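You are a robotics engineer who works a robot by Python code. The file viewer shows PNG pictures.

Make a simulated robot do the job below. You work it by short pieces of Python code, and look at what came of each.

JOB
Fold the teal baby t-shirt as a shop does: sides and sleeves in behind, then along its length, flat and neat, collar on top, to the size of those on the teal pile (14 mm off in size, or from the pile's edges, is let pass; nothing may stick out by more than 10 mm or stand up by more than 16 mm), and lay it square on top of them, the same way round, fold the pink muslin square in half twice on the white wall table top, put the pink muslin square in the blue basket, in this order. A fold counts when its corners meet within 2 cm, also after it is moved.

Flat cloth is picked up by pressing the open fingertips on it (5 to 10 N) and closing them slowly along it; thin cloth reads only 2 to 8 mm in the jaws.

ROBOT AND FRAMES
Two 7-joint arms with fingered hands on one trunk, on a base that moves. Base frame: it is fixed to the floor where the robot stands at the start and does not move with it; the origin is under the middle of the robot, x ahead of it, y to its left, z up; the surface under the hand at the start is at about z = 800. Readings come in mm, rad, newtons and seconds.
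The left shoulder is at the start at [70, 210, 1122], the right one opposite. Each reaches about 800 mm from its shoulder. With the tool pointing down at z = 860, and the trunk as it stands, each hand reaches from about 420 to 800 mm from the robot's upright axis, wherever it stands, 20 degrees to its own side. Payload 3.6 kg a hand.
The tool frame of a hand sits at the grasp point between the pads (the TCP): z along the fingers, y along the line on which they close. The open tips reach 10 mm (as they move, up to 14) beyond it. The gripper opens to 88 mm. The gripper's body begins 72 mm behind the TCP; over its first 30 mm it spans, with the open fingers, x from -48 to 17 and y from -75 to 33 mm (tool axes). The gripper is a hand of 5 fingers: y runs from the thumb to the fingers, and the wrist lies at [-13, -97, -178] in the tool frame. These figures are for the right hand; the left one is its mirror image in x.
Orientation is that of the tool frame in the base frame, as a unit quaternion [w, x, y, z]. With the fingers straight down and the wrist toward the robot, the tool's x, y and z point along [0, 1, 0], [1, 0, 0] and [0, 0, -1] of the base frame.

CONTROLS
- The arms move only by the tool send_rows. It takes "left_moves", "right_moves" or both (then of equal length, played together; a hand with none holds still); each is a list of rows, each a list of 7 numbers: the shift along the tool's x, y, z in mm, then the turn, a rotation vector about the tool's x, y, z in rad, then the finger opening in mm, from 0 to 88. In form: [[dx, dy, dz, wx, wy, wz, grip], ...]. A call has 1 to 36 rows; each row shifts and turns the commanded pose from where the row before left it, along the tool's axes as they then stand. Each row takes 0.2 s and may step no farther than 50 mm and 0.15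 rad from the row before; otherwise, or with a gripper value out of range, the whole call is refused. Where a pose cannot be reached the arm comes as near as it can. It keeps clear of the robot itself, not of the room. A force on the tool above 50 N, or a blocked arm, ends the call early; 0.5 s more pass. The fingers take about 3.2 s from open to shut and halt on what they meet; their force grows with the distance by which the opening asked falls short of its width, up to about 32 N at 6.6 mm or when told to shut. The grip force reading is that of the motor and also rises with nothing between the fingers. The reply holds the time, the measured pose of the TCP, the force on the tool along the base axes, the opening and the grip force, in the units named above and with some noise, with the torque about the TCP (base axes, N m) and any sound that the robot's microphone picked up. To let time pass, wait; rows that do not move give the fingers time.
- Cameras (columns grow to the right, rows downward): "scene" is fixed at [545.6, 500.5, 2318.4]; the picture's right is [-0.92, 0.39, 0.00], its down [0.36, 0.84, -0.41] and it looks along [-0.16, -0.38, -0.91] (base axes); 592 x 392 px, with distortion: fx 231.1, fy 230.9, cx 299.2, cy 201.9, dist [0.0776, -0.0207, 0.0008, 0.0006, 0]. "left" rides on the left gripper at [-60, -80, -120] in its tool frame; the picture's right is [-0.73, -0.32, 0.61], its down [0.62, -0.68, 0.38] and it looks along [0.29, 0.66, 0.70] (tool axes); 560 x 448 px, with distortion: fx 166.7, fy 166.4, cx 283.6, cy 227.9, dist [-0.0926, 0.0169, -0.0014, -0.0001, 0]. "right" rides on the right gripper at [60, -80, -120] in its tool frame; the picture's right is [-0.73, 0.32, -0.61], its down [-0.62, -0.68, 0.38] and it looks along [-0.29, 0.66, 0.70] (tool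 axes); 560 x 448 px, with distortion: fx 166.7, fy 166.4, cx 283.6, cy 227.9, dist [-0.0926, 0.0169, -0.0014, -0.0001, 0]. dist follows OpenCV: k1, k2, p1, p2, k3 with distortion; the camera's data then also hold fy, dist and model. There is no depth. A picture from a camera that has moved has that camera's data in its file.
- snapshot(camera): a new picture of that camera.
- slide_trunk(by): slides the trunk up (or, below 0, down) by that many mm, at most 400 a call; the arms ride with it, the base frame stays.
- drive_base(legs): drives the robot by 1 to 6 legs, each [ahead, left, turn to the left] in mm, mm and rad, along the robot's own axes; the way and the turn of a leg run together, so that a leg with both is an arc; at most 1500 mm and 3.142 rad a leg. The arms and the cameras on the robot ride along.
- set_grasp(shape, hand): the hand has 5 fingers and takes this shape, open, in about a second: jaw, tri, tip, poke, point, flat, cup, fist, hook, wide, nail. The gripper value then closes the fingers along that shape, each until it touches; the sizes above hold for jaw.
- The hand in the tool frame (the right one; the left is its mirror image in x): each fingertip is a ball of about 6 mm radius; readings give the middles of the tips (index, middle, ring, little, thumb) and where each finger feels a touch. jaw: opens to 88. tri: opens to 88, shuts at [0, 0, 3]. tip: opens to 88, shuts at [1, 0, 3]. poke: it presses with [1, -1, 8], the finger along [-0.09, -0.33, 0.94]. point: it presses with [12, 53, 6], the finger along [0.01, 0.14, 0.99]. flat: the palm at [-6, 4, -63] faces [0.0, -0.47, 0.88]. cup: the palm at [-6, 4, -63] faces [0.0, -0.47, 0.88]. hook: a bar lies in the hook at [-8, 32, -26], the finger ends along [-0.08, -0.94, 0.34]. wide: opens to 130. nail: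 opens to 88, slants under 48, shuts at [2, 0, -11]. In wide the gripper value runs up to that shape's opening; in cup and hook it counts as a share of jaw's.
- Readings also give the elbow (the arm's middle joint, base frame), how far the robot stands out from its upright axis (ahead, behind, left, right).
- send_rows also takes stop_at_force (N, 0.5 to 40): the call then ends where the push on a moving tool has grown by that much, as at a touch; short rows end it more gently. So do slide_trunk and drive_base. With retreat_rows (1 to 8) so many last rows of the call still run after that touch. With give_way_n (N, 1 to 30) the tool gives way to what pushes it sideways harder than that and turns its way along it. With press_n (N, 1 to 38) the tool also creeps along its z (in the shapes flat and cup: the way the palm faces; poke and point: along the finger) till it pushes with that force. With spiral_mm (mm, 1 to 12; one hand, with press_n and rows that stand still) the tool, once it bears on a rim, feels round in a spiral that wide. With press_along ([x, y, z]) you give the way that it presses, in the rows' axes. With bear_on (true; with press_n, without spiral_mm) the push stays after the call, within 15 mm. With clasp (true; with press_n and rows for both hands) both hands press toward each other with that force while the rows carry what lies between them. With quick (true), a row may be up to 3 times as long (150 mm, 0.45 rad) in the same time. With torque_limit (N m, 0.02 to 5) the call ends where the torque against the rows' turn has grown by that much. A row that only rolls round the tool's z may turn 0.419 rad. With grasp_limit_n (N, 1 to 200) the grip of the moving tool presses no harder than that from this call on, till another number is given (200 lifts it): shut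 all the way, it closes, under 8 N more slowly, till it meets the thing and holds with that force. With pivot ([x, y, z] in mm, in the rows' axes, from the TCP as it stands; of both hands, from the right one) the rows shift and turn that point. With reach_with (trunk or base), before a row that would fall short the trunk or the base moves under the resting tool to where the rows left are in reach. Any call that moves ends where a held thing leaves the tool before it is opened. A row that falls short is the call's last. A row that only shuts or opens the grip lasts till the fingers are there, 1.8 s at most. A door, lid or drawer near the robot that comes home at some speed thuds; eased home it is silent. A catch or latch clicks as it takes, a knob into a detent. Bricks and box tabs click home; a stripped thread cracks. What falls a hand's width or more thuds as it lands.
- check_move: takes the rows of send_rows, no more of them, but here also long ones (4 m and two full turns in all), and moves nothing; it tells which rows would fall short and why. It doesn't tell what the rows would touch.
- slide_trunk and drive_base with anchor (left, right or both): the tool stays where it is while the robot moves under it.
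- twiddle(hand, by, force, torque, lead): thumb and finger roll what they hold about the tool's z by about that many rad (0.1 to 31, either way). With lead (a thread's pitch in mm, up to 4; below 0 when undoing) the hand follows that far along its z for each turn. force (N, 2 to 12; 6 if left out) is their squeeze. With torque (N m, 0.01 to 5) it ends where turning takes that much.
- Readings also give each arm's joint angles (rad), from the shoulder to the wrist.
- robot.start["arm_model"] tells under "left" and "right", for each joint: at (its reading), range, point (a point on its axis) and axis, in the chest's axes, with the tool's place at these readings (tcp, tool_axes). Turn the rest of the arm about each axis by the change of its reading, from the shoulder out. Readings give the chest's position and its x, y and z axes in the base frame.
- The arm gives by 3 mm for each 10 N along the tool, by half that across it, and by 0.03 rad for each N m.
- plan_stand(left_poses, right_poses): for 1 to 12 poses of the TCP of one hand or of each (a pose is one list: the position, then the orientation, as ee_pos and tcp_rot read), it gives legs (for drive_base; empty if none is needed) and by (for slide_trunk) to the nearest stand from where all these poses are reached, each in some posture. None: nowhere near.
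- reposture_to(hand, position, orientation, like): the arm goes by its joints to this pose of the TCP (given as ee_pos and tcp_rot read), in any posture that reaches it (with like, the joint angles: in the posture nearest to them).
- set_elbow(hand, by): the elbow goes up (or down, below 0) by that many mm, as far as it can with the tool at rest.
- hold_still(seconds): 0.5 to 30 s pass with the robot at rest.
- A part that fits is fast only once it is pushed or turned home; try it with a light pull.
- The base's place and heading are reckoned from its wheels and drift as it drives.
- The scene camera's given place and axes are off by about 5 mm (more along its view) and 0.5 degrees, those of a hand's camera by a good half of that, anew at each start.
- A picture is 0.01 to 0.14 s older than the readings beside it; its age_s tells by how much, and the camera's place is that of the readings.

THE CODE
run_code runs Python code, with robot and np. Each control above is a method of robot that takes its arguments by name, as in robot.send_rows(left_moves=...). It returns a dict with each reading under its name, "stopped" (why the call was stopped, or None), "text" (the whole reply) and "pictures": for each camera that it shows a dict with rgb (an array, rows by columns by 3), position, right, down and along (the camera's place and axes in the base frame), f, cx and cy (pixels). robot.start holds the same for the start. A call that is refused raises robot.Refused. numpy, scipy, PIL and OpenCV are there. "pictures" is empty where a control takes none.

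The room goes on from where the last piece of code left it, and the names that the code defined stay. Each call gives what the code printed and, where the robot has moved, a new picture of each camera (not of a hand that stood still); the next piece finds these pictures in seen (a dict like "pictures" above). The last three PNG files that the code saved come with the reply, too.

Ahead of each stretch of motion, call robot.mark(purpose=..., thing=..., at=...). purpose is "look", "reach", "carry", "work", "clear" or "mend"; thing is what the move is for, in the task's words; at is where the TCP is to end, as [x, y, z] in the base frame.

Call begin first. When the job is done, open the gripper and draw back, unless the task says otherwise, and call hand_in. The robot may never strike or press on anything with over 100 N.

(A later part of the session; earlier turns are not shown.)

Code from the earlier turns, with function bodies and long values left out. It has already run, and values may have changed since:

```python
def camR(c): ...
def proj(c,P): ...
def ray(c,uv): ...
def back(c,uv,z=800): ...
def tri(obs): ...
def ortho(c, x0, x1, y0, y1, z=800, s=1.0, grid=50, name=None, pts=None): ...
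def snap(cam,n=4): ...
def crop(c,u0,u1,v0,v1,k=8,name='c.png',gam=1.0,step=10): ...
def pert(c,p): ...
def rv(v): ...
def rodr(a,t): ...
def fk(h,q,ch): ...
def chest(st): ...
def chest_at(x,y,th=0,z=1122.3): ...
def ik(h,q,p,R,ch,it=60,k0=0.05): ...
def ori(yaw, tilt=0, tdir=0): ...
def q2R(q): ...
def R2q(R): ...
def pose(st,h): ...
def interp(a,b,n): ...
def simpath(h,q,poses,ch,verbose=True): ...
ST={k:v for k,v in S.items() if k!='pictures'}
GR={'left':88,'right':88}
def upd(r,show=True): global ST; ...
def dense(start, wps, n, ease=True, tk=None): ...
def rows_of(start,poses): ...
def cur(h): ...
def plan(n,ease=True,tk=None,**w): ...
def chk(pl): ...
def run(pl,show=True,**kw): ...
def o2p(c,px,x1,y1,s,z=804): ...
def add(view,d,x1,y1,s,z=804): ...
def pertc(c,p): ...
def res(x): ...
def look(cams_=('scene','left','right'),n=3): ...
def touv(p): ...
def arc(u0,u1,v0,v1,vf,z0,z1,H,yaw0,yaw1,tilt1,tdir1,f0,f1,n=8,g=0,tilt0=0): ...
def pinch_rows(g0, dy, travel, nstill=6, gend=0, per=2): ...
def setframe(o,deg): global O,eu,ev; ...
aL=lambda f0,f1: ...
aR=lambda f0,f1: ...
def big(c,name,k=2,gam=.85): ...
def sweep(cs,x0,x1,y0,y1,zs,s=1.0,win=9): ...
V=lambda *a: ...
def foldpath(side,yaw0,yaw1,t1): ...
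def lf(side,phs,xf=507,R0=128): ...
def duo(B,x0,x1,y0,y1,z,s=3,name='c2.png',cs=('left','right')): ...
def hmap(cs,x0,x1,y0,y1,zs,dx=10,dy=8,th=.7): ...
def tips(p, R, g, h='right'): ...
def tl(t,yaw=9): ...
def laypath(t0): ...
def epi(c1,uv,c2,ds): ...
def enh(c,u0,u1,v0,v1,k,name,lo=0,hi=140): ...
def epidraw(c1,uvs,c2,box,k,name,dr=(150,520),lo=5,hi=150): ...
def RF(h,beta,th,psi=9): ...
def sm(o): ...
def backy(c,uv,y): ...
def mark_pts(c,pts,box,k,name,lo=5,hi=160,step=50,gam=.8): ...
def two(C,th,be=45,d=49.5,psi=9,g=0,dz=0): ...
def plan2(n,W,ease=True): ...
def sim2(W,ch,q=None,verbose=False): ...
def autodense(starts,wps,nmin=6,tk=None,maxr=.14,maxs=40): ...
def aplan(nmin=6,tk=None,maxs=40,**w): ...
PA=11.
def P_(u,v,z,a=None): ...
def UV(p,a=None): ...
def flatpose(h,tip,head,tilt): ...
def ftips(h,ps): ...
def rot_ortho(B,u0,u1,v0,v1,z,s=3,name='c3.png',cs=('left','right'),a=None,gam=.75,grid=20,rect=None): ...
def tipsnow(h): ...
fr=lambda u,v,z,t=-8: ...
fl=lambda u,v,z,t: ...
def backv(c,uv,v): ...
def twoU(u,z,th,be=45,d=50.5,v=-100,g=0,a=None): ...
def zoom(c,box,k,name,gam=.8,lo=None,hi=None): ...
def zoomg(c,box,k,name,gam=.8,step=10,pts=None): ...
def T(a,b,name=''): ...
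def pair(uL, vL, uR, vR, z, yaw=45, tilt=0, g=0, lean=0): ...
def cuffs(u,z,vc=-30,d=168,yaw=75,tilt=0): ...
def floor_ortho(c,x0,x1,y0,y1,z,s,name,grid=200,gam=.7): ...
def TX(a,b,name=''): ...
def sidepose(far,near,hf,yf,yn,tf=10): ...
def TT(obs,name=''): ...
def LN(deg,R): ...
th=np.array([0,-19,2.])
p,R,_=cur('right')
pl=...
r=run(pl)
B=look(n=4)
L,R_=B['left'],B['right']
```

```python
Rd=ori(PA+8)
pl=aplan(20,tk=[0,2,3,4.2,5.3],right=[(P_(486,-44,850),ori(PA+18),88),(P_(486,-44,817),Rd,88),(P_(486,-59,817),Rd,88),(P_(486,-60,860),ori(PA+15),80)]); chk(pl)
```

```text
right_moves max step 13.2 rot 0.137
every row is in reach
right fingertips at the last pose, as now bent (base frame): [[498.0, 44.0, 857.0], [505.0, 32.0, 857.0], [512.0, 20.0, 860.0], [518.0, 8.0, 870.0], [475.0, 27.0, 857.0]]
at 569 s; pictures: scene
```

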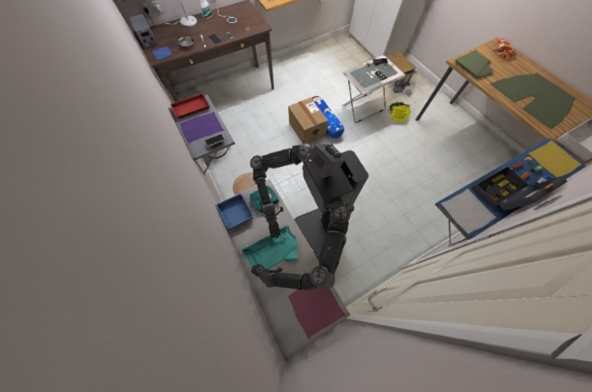

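```python
robot.mark(purpose='mend',thing='right flap of the teal baby t-shirt',at=[float(x) for x in P_(486,-59,817)])
pl=aplan(16,right=[(P_(486,-44,845),Rd,88)])
pl['right']=[(p,R,min(88,16+6*(i+1))) for i,(p,R,g) in enumerate(pl['right'])]
s=pl['right'][-1]
pl['right']+=dense(s,[(P_(486,-44,817),Rd,88)],4)
s=pl['right'][-1]
pl['right']+=dense(s,[(P_(486,-59,817),Rd,88)],5)+[(P_(486,-59,817),Rd,88)]
r=run(pl)
r=run(aplan(7,right=[(P_(486,-59,845),Rd,88),(P_(480,-20,885),ori(PA+35),70)]))
B=look(n=4); L,R_=B['left'],B['right']; big(L,'a.png',gam=.8); big(R_,'b.png',gam=.8); rot_ortho(B,370,760,-130,180,808,s=1.9,name='c3.png',cs=('left','right','scene'))
```

```text
t 574.1 stopped None
  left [659.5, 231.8, 871.8] F [-0.1, -0.2, 0.9] open 29.2 ff 0.0 elbow [370.0, 428.0, 1190.0]
  right [487.9, 34.5, 816.9] F [0.4, 0.6, -0.2] open 81.9 ff 0.0 elbow [439.0, -287.0, 1080.0]
  err right [-0.4 -0.3 -0.1] deg 0.4
t 576.4 stopped None
  left [659.6, 231.8, 871.9] F [0.1, -0.1, 1.0] open 29.2 ff 0.1 elbow [370.0, 428.0, 1191.0]
  right [475.6, 71.8, 885.4] F [-0.5, 0.0, 0.1] open 72.4 ff 0.1 elbow [468.0, -278.0, 1159.0]
  err right [ 0.6 -0.2  0.4] deg 0.4
at 576 s; pictures: scene, right, a.png, b.png, c3.png
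```

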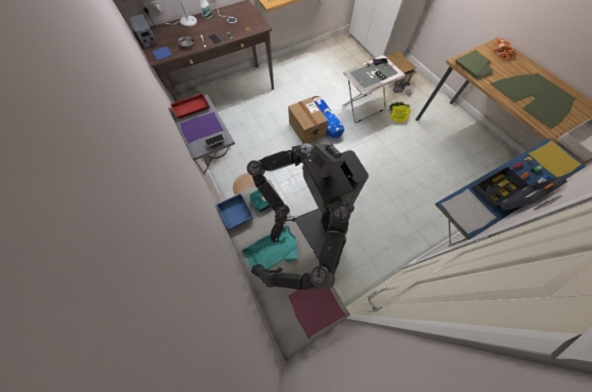

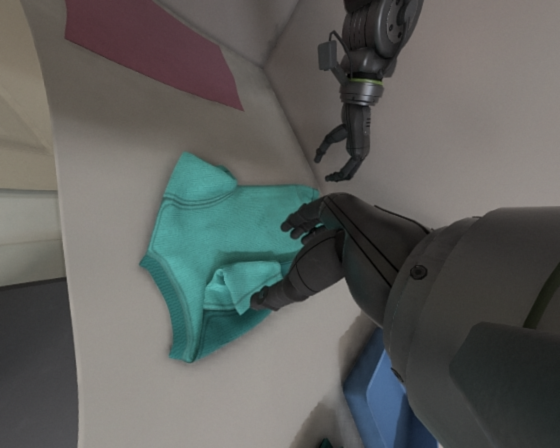

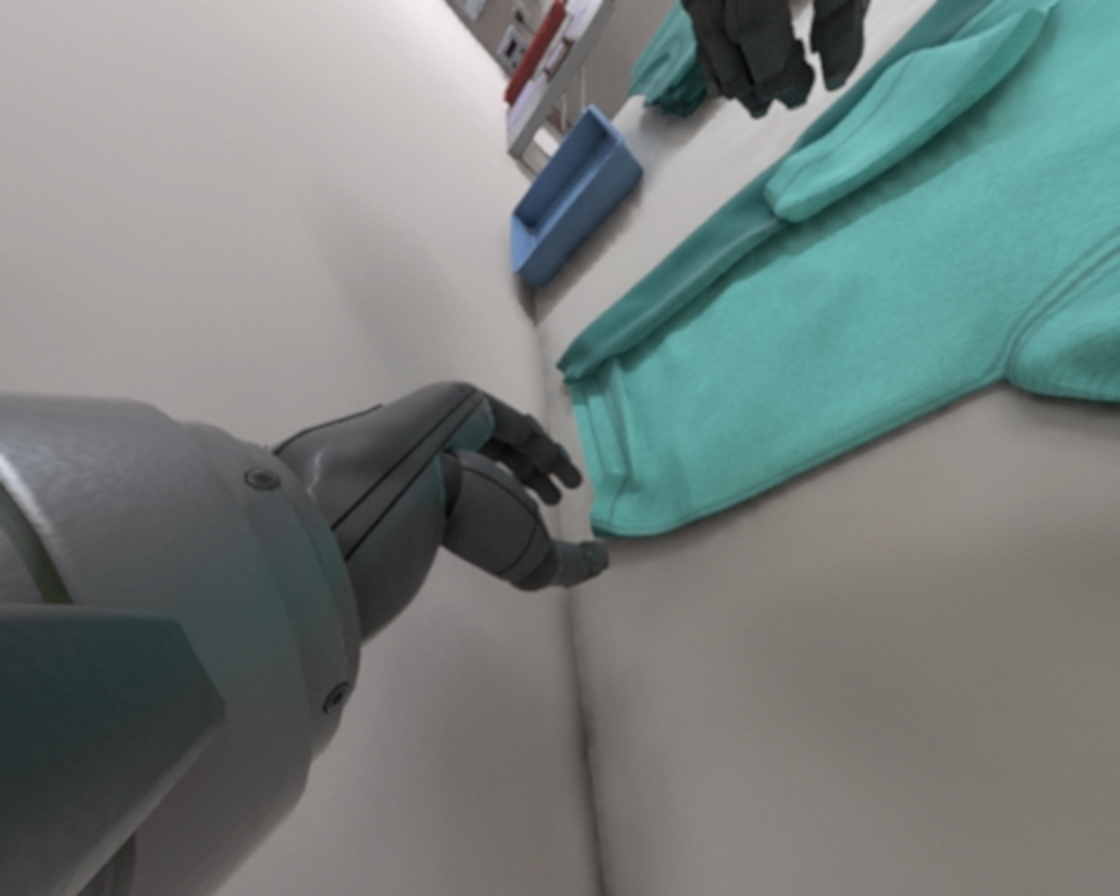

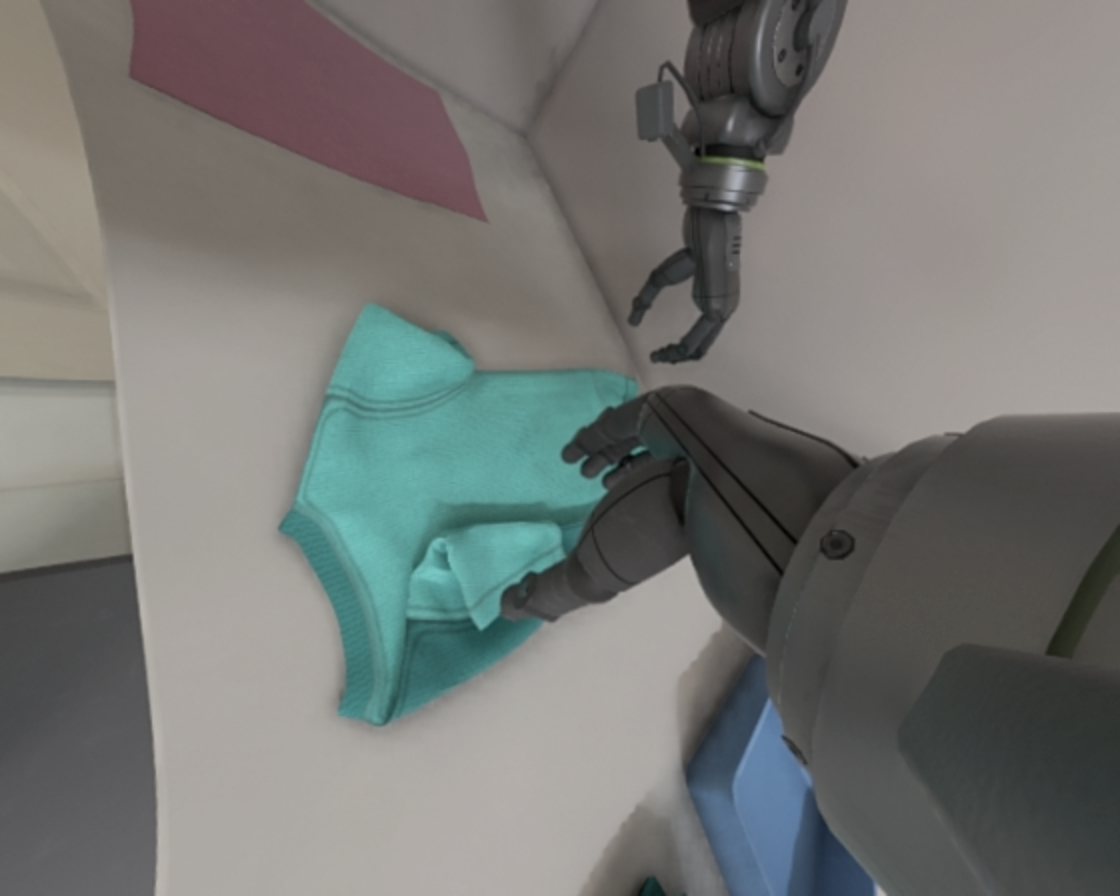

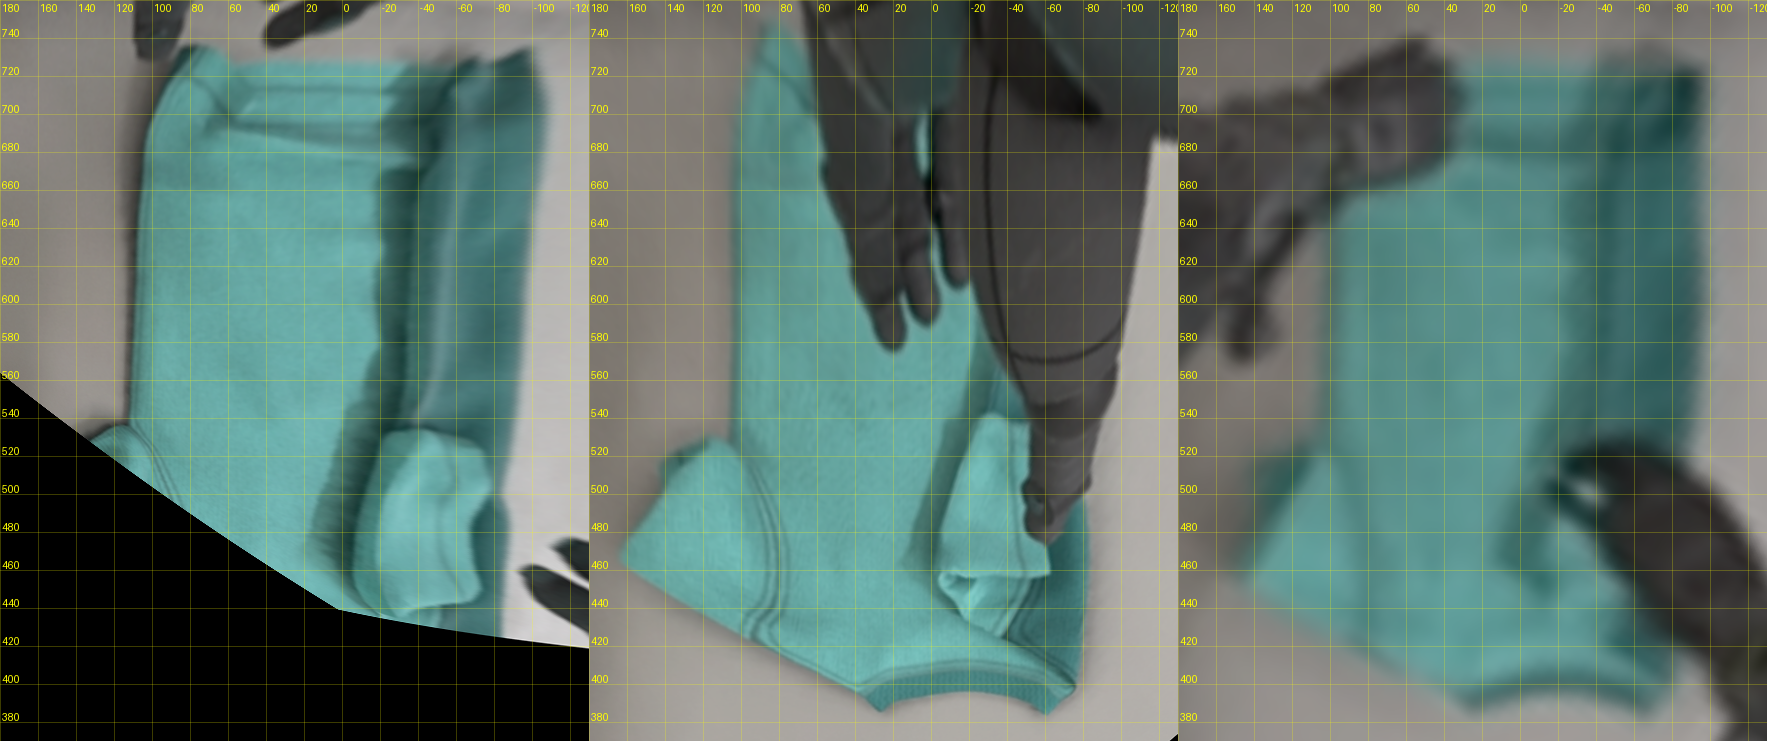

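```python
zoomg(L,(370,0,540,125),6,'a.png'); zoomg(R_,(190,250,300,330),9,'b.png',gam=.8)
TT([(L,(453,28)),(R_,(241,314))],'cuff top corner')
TT([(L,(468,22)),(R_,(234,300))],'stitch top')
TT([(L,(510,6)),(R_,(223,270))],'loop top')
```

```text
cuff top corner [454. -58. 817.] [[-3.5, 0.9], [-2.2, -0.7]]
stitch top [453. -42. 820.] [[-1.8, 0.7], [-1.0, -0.3]]
loop top [453.  -9. 826.] [[1.3, -0.7], [0.4, 0.2]]
at 576 s; pictures: a.png, b.png
```

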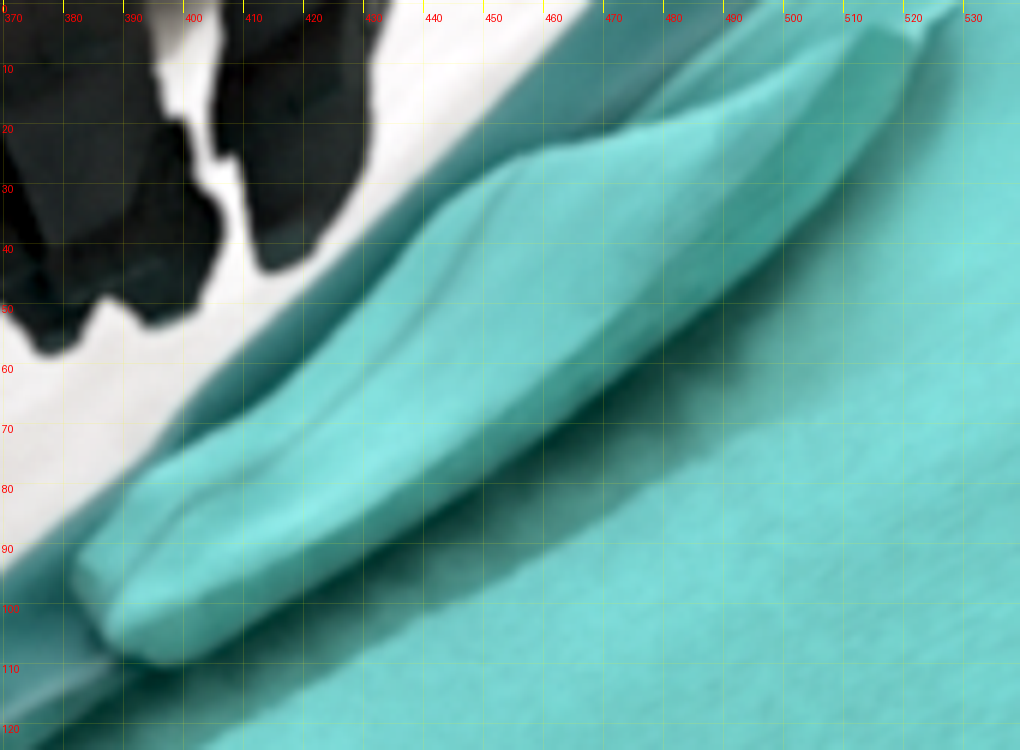

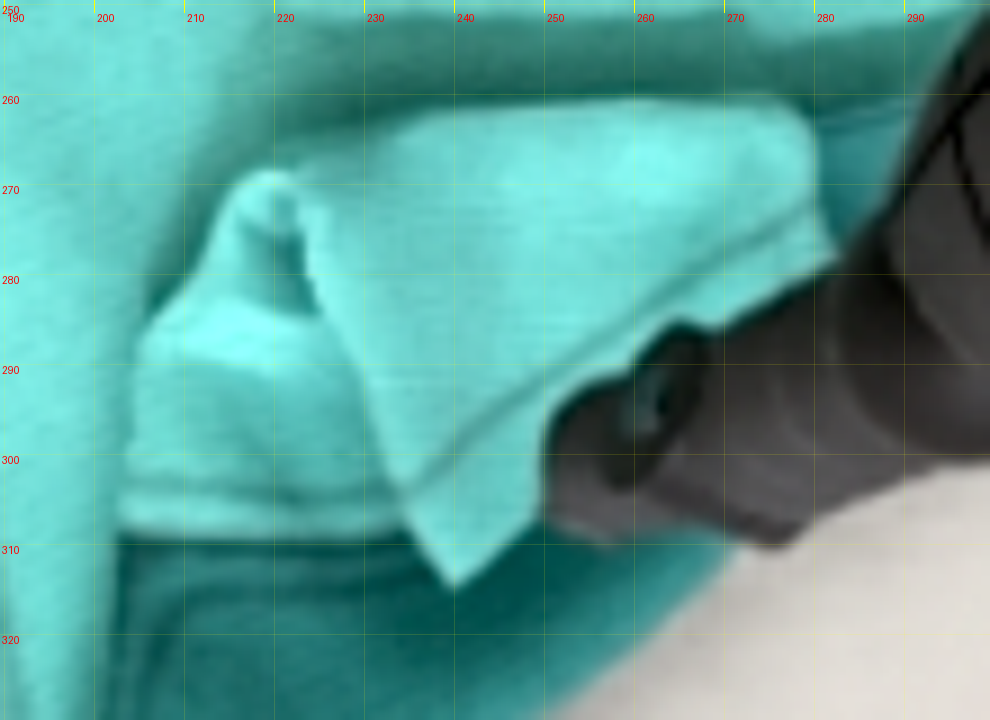

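```python
Rs=LN(20,ori(PA+85))
t2=P_(468,-68.5,815.5)-Rs@th; print(UV(t2))
pl=aplan(12,right=[(t2+V(0,0,28),Rs,24)])
pl['right']=[(p,R,max(24,70-5*(i+1))) for i,(p,R,g) in enumerate(pl['right'])]
pl['right']+=dense(pl['right'][-1],[(t2,Rs,24)],5)
robot.mark(purpose='mend',thing='right sleeve of the teal baby t-shirt',at=[float(x) for x in t2])
r=run(pl)
r=robot.send_rows(right_moves=pinch_rows(24,-1,11,nstill=0,per=1),grasp_limit_n=6); GR['right']=0; upd(r)
print(UV(cur('right')[0]))
r=run(aplan(7,right=[(P_(468,-52,838),LN(14,ori(PA+82)),0),(P_(468,-22,860),LN(0,ori(PA+76)),0)]))
B=look(n=3); big(B['left'],'a.png',gam=.8); big(B['right'],'b.png',gam=.8)
```

```text
[469.7 -51.4 823.9]
t 580.2 stopped None
  left [659.6, 231.7, 871.9] F [0.2, -0.2, 1.1] open 29.2 ff 0.1 elbow [370.0, 428.0, 1190.0]
  right [470.2, 39.5, 823.9] F [0.3, 0.4, 0.7] open 22.8 ff 0.2 elbow [456.0, -323.0, 1155.0]
  err right [-0.6  0.3  0. ] deg 0.5
t 581.1 stopped stopped in row 4 (right hand): the held thing left the tool; the commanded pose is now the measured one
  left [659.5, 231.7, 871.9] F [0.2, -0.2, 0.8] open 29.2 ff 0.0 elbow [370.0, 428.0, 1190.0]
  right [470.4, 33.3, 821.2] F [0.0, 1.2, 0.7] open 13.3 ff 0.1 elbow [454.0, -327.0, 1154.0]
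[468.1 -57.1 821.2]
t 583.2 stopped None
  left [659.6, 231.7, 871.8] F [0.0, -0.5, 1.0] open 29.2 ff 0.0 elbow [370.0, 428.0, 1190.0]
  right [464.0, 67.8, 860.2] F [0.4, 0.2, 0.5] open 0.0 ff 2.8 elbow [477.0, -231.0, 1253.0]
  err right [0.4 0.1 0.2] deg 0.3
at 584 s; pictures: scene, right, a.png, b.png
```

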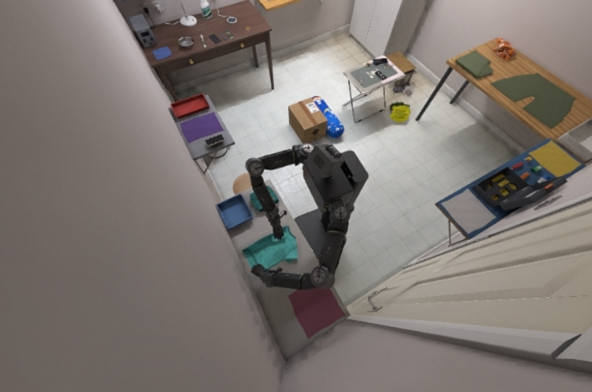

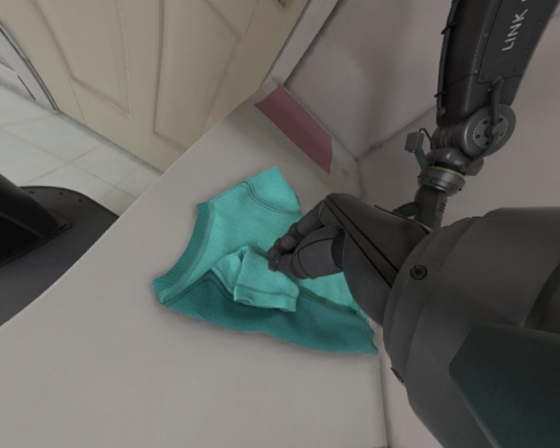

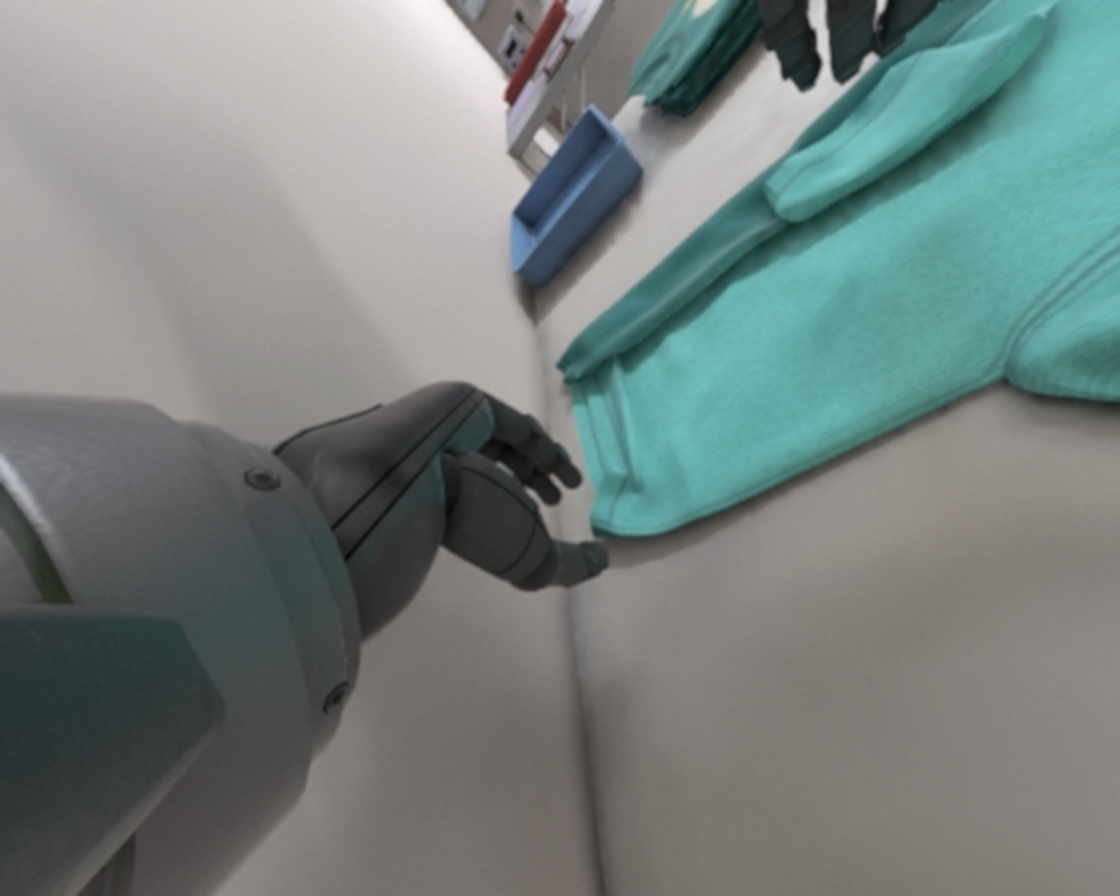

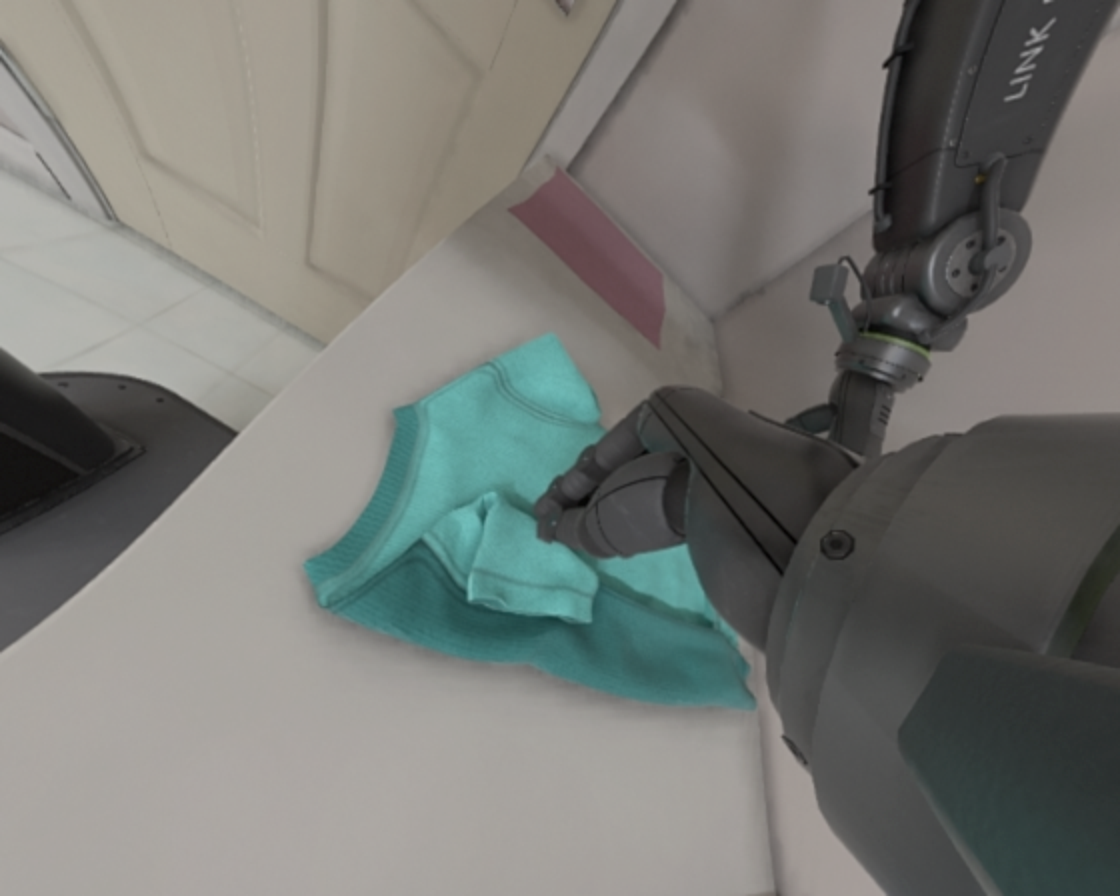

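```python
def close_on(kw,g0,dy,travel,**opt):
    # kw: dict hand->(g0,dy,travel)
    pass
def finish_close(hs,**opt):
    for i in range(3):
        if ST['stopped'] is None or 'held thing' not in ST['stopped']: break
        r=robot.send_rows(**{h+'_moves':[[0,0,0,0,0,0,0]]*3 for h in hs},**opt); upd(r)
    for h in hs: GR[h]=0
Rs=LN(12,ori(PA+85))
t2=P_(469,-68,813.5)-Rs@th; print(UV(t2))
pl=aplan(8,right=[(t2+V(0,0,24),Rs,24)])
pl['right']=[(p,R,24) for i,(p,R,g) in enumerate(pl['right'])]
pl['right']+=dense(pl['right'][-1],[(t2,Rs,24)],5)
r=run(pl)
B=look(n=2,cams_=('right',)); zoomg(B['right'],(170,180,330,330),6,'a.png')
r=robot.send_rows(right_moves=pinch_rows(24,-1,11,nstill=0,per=2),grasp_limit_n=8); upd(r); finish_close(['right'])
print(UV(cur('right')[0]))
B=look(n=2,cams_=('right',)); zoomg(B['right'],(170,180,330,330),6,'b.png')
```

```text
[470.7 -49.9 819.4]
t 589.2 stopped None
  left [659.6, 231.8, 871.8] F [0.0, -0.5, 0.9] open 29.2 ff 0.1 elbow [370.0, 428.0, 1190.0]
  right [471.3, 41.3, 819.9] F [-0.1, 0.3, 1.0] open 22.8 ff 0.1 elbow [469.9, -289.0, 1187.0]
  err right [-0.2  0.5  0.5] deg 0.4
t 592.1 stopped None
  left [659.6, 231.8, 871.8] F [-0.1, -0.3, 1.2] open 29.2 ff 0.0 elbow [370.0, 428.0, 1190.0]
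  right [472.2, 30.3, 817.1] F [0.0, 0.9, 0.6] open 9.5 ff 8.2 elbow [468.0, -297.0, 1186.0]
[469.3 -60.4 817.1]
at 592 s; pictures: scene, right, a.png, b.png
```

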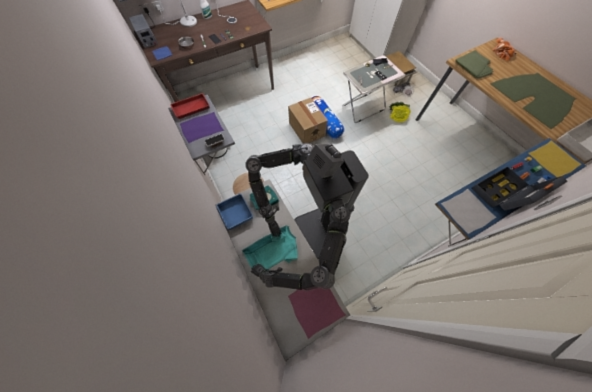

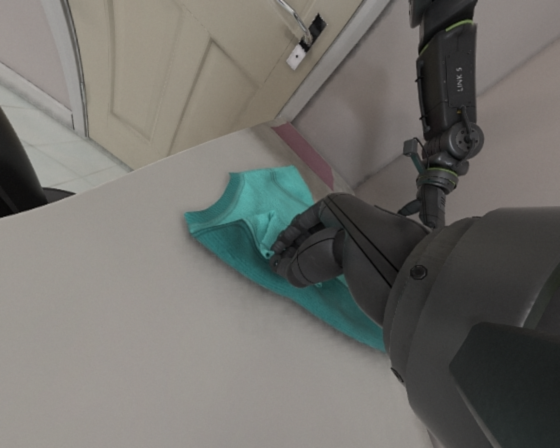

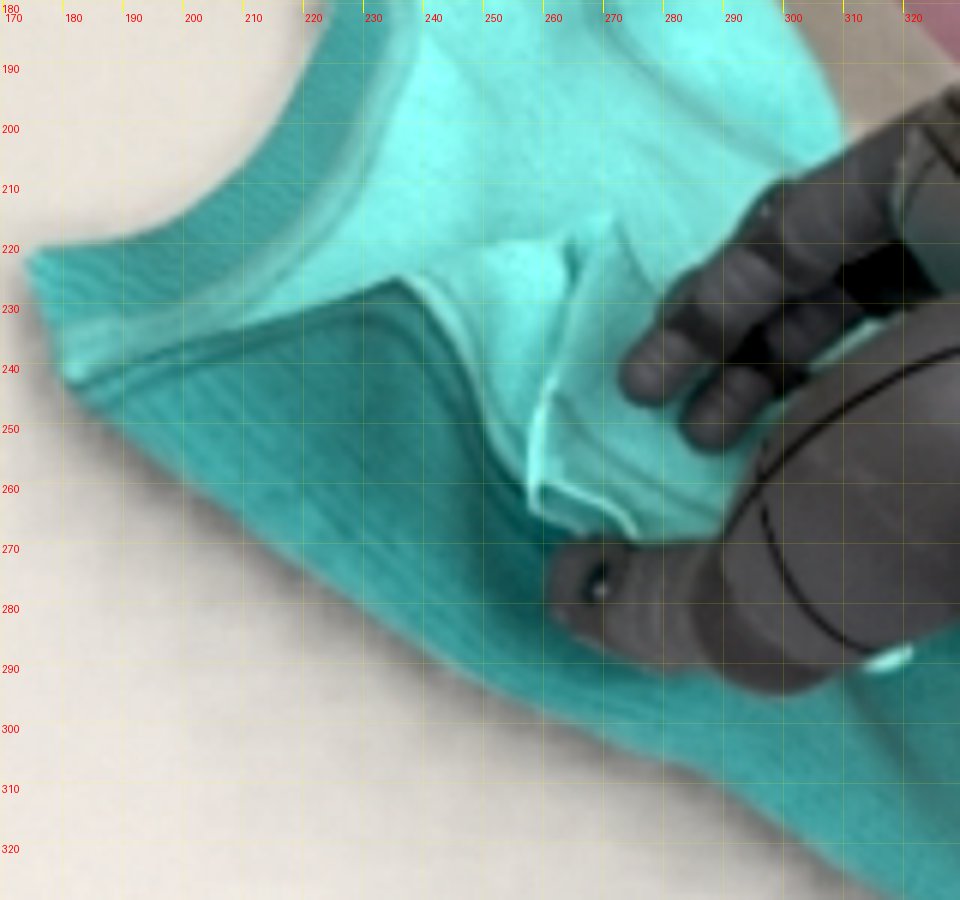

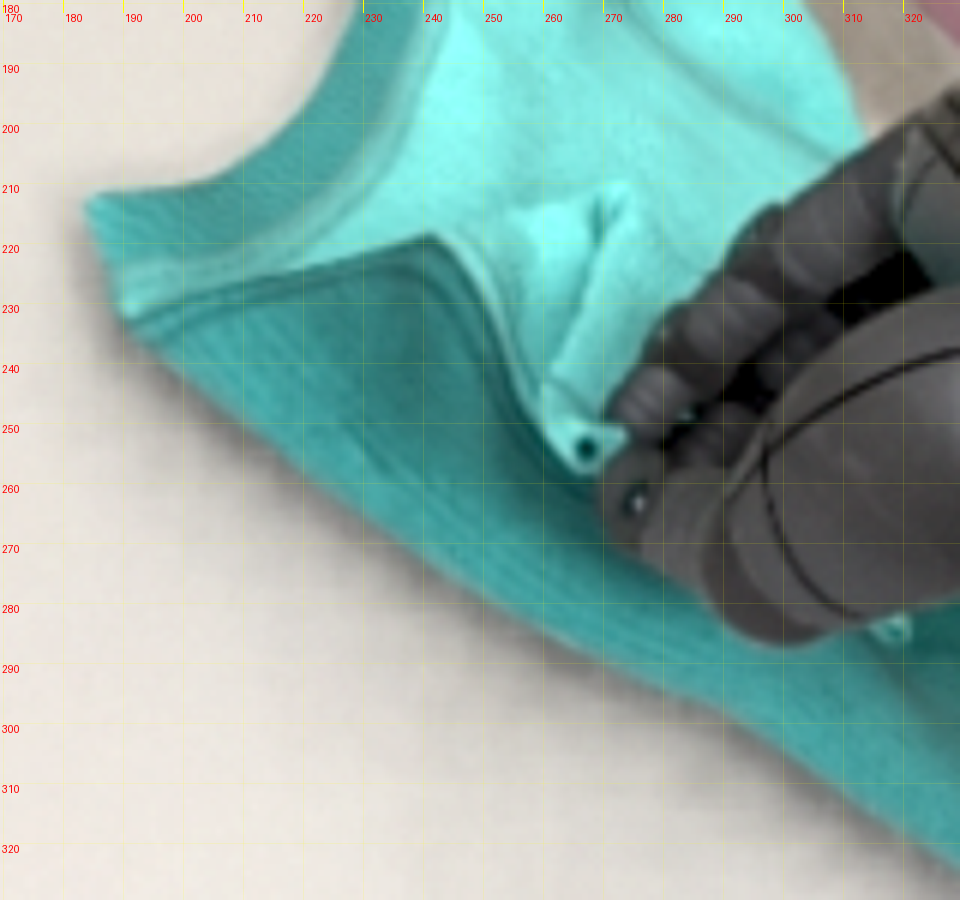

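```python
r=run(aplan(7,right=[(P_(469,-54,836),LN(8,ori(PA+82)),0),(P_(468,-26,856),LN(-2,ori(PA+76)),0)]))
B=look(n=3); big(B['left'],'a.png',gam=.8); big(B['right'],'b.png',gam=.8)
```

```text
t 594.1 stopped None
  left [659.7, 231.7, 871.8] F [-0.2, -0.4, 1.1] open 29.2 ff 0.1 elbow [370.0, 428.0, 1190.0]
  right [465.0, 63.8, 855.7] F [0.3, -0.5, -0.2] open 4.1 ff 7.3 elbow [476.0, -225.0, 1256.0]
  err right [ 0.6  0.  -0.3] deg 0.4
at 594 s; pictures: scene, right, a.png, b.png
```

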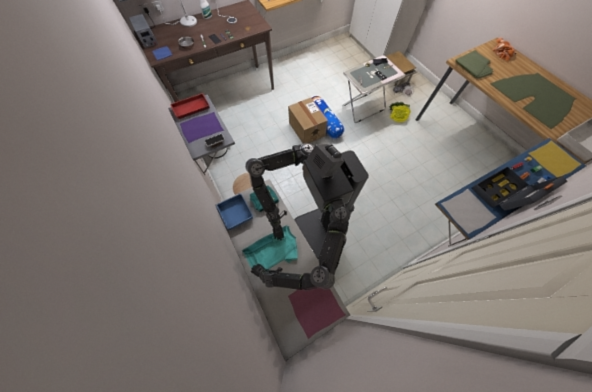

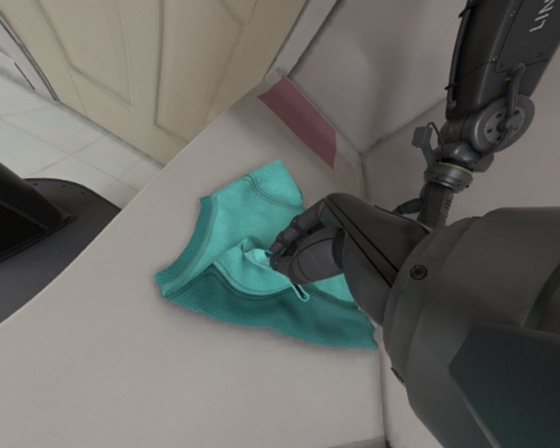

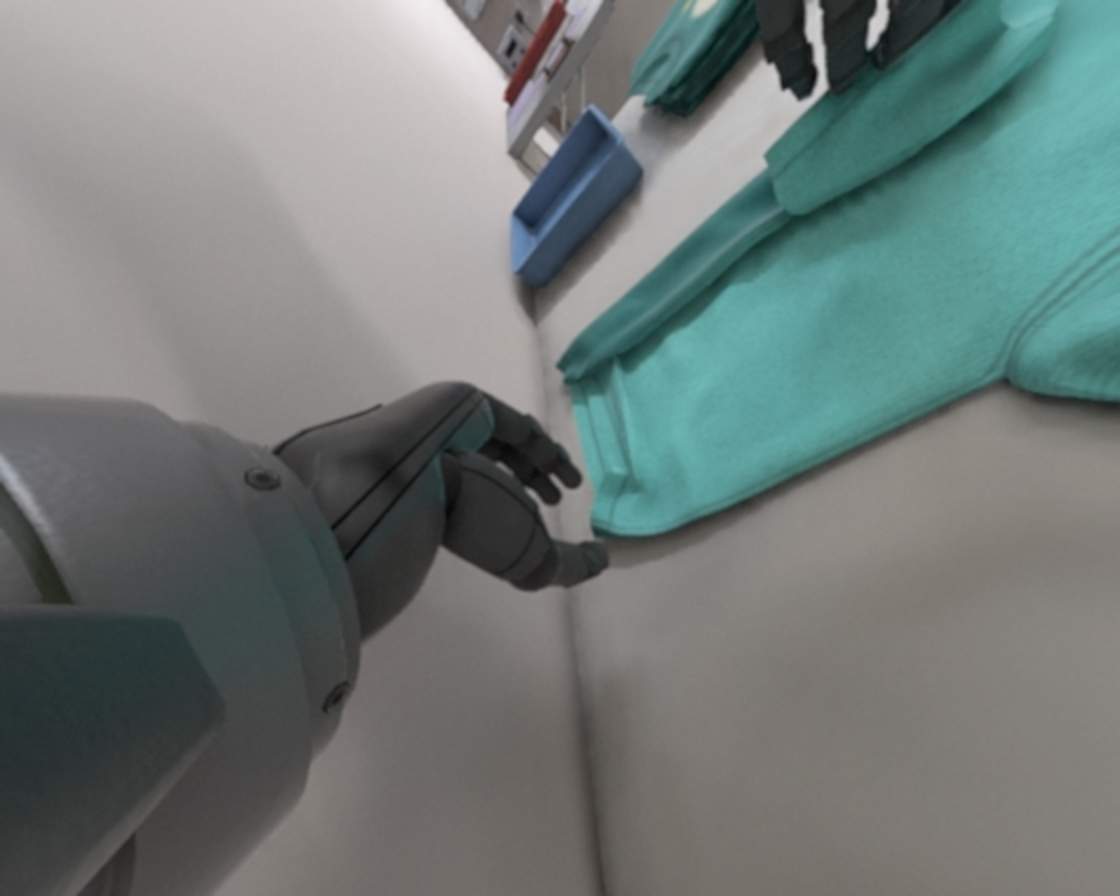

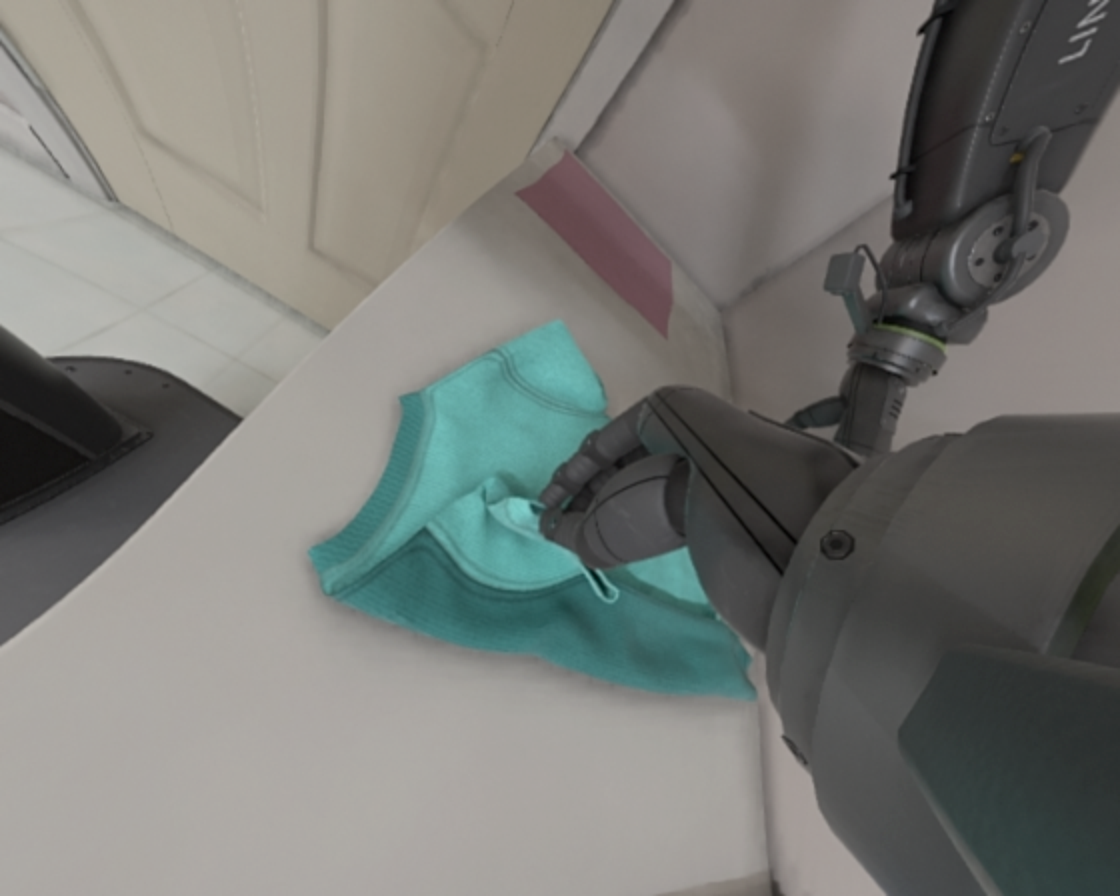

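```python
pl=aplan(9,right=[(P_(466,10,853),LN(-14,ori(PA+70)),0),(P_(463,34,823),LN(-26,ori(PA+62)),0)]); chk(pl)
r=run(pl)
B=look(n=3); big(B['left'],'a.png',gam=.8); big(B['right'],'b.png',gam=.8)
```

```text
right_moves max step 12.8 rot 0.093
every row is in reach
right fingertips at the last pose, as now bent (base frame): [[446.0, 128.0, 816.0], [459.0, 124.0, 820.0], [470.0, 118.0, 826.0], [482.0, 121.0, 838.0], [447.0, 118.0, 823.0]]
t 596.5 stopped None
  left [659.6, 231.9, 871.9] F [-0.1, -0.1, 1.2] open 29.2 ff 0.0 elbow [370.0, 429.0, 1189.0]
  right [447.5, 122.1, 823.0] F [0.2, -1.0, 0.2] open 4.4 ff 7.6 elbow [449.0, -94.0, 1230.0]
  err right [-0.5  0.4  0. ] deg 0.3
at 596 s; pictures: scene, right, a.png, b.png
```

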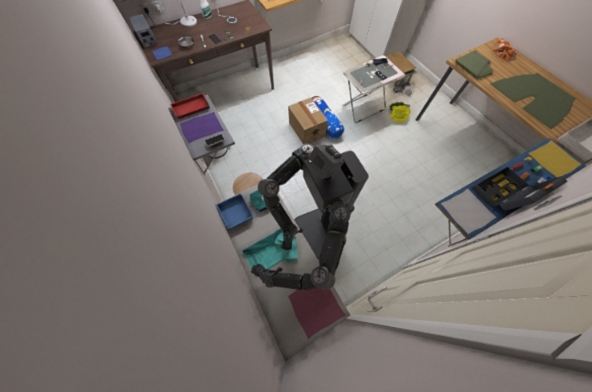

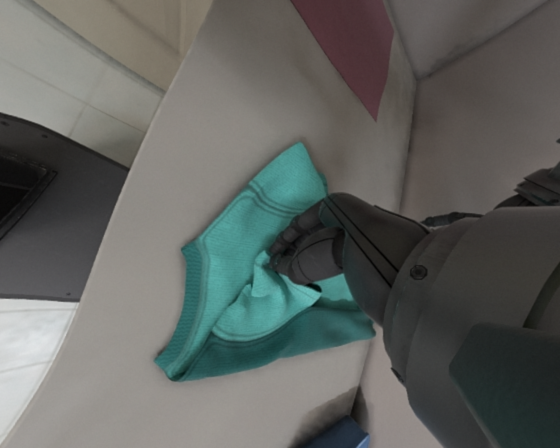

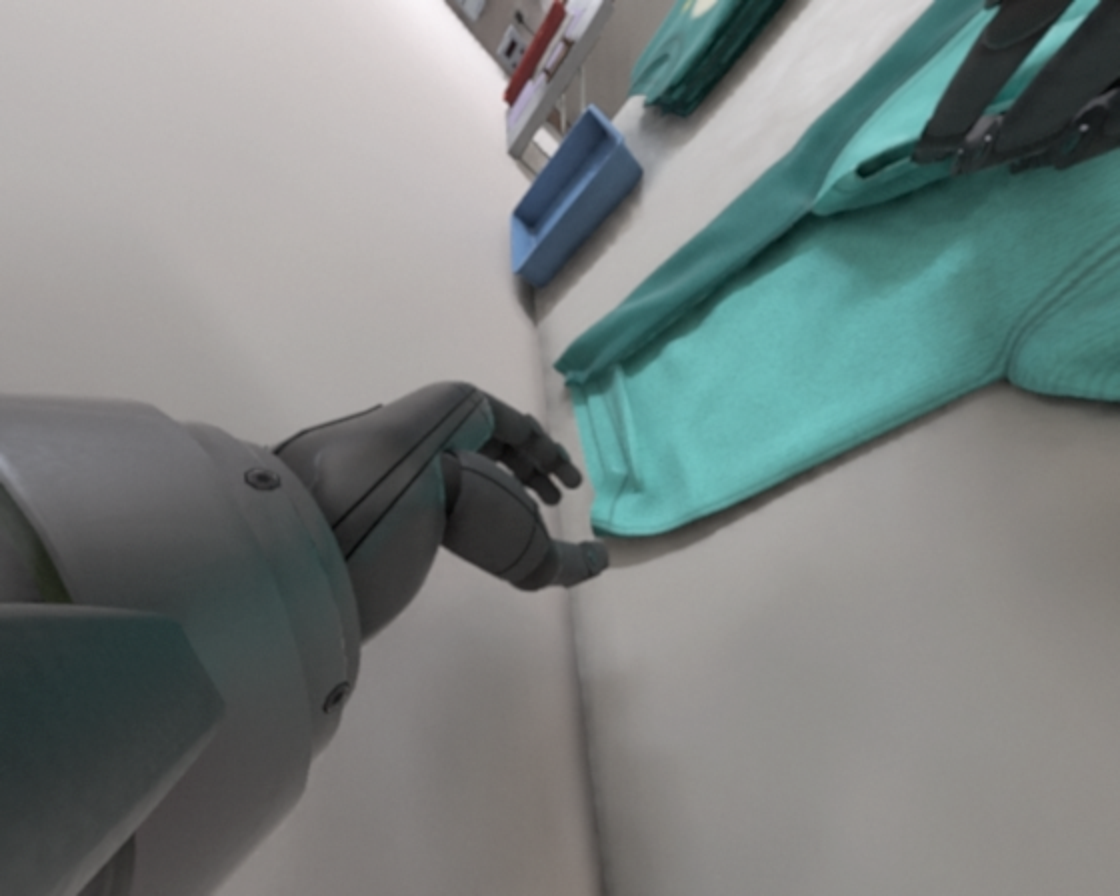

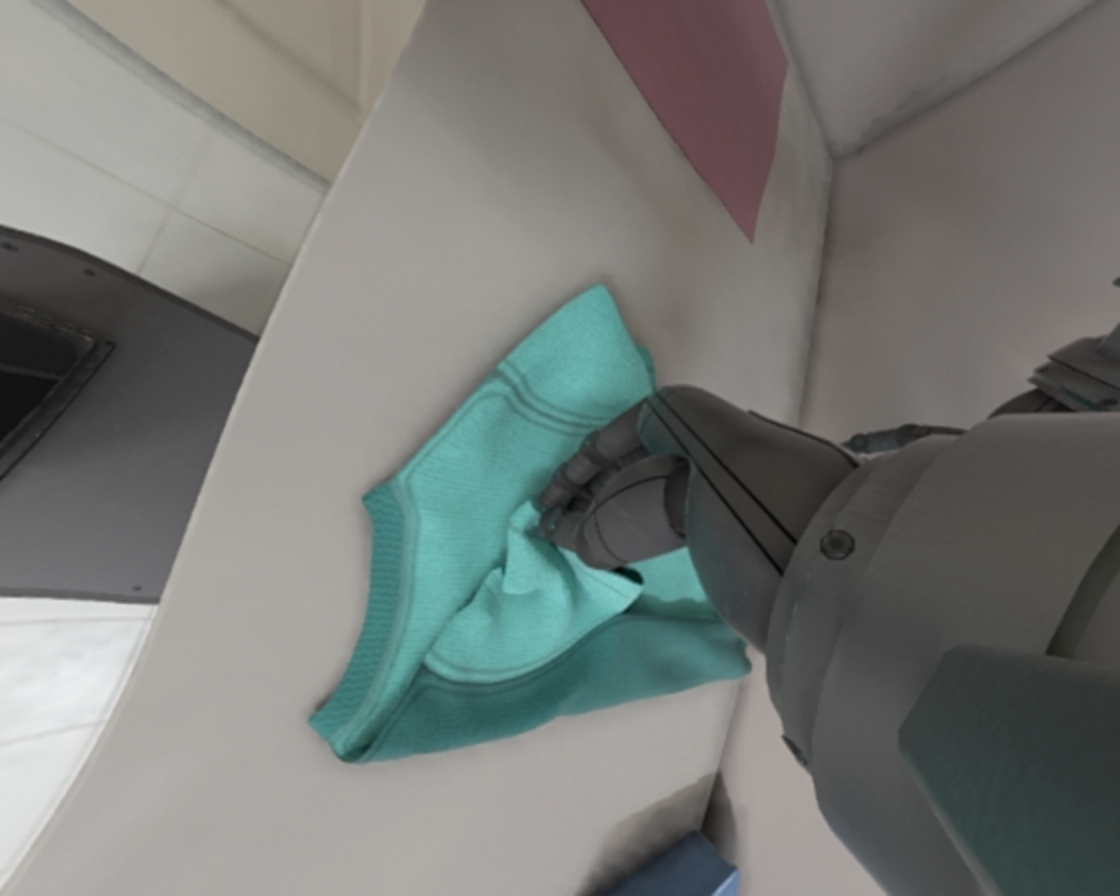

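```python
p,R,_=cur('right')
pl=aplan(10,tk=[0,1,2,3],right=[(p+V(0,0,3),LN(-20,ori(PA+62)),20),(P_(463,30,824),LN(-8,ori(PA+62)),38),(P_(461,28,814),LN(3,ori(PA+62)),42)])
r=run(pl)
r=robot.send_rows(right_moves=[[0,0,0,0,0,0,42]]*7,press_n=5); upd(r)
pl=aplan(10,right=[(P_(461,28,845),ori(PA+64),42),(P_(465,70,880),ori(PA+68),34),(P_(470,115,878),ori(PA+70),30)]); chk(pl)
robot.mark(purpose='reach',thing='left sleeve of the teal baby t-shirt',at=[float(x) for x in P_(470,115,878)])
r=run(pl)
B=look(n=4); L,R_=B['left'],B['right']; big(L,'a.png',gam=.8); big(R_,'b.png',gam=.8); rot_ortho(B,370,760,-130,190,808,s=1.9,name='c3.png',cs=('left','right','scene'))
```

```text
t 599.2 stopped None
  left [659.6, 231.9, 871.8] F [-0.3, -0.1, 1.1] open 29.2 ff 0.0 elbow [370.0, 429.0, 1189.0]
  right [447.4, 115.2, 814.5] F [0.4, 0.3, 3.6] open 41.1 ff 0.0 elbow [460.0, -254.0, 1114.0]
  err right [ 0.2 -0.2  0.5] deg 0.2
t 600.8 stopped None
  left [659.5, 231.8, 871.8] F [-0.1, 0.1, 1.1] open 29.2 ff 0.2 elbow [370.0, 429.0, 1189.0]
  right [447.2, 115.2, 814.4] F [1.1, 0.8, 4.5] open 41.8 ff 0.0 elbow [460.0, -254.0, 1114.0]
right_moves max step 24.9 rot 0.028
every row is in reach
right fingertips at the last pose, as now bent (base frame): [[439.0, 230.0, 873.0], [453.0, 227.0, 873.0], [466.0, 225.0, 876.0], [480.0, 225.0, 887.0], [435.0, 174.0, 874.0]]
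t 603.2 stopped None
  left [659.6, 231.9, 871.8] F [0.2, -0.2, 1.3] open 29.2 ff 0.1 elbow [370.0, 429.0, 1189.0]
  right [439.5, 202.1, 877.3] F [0.1, 0.2, 1.2] open 32.0 ff 0.0 elbow [467.0, -175.0, 1145.0]
  err right [ 0.1 -0.5 -0.7] deg 0.3
at 603 s; pictures: scene, right, a.png, b.png, c3.png
```

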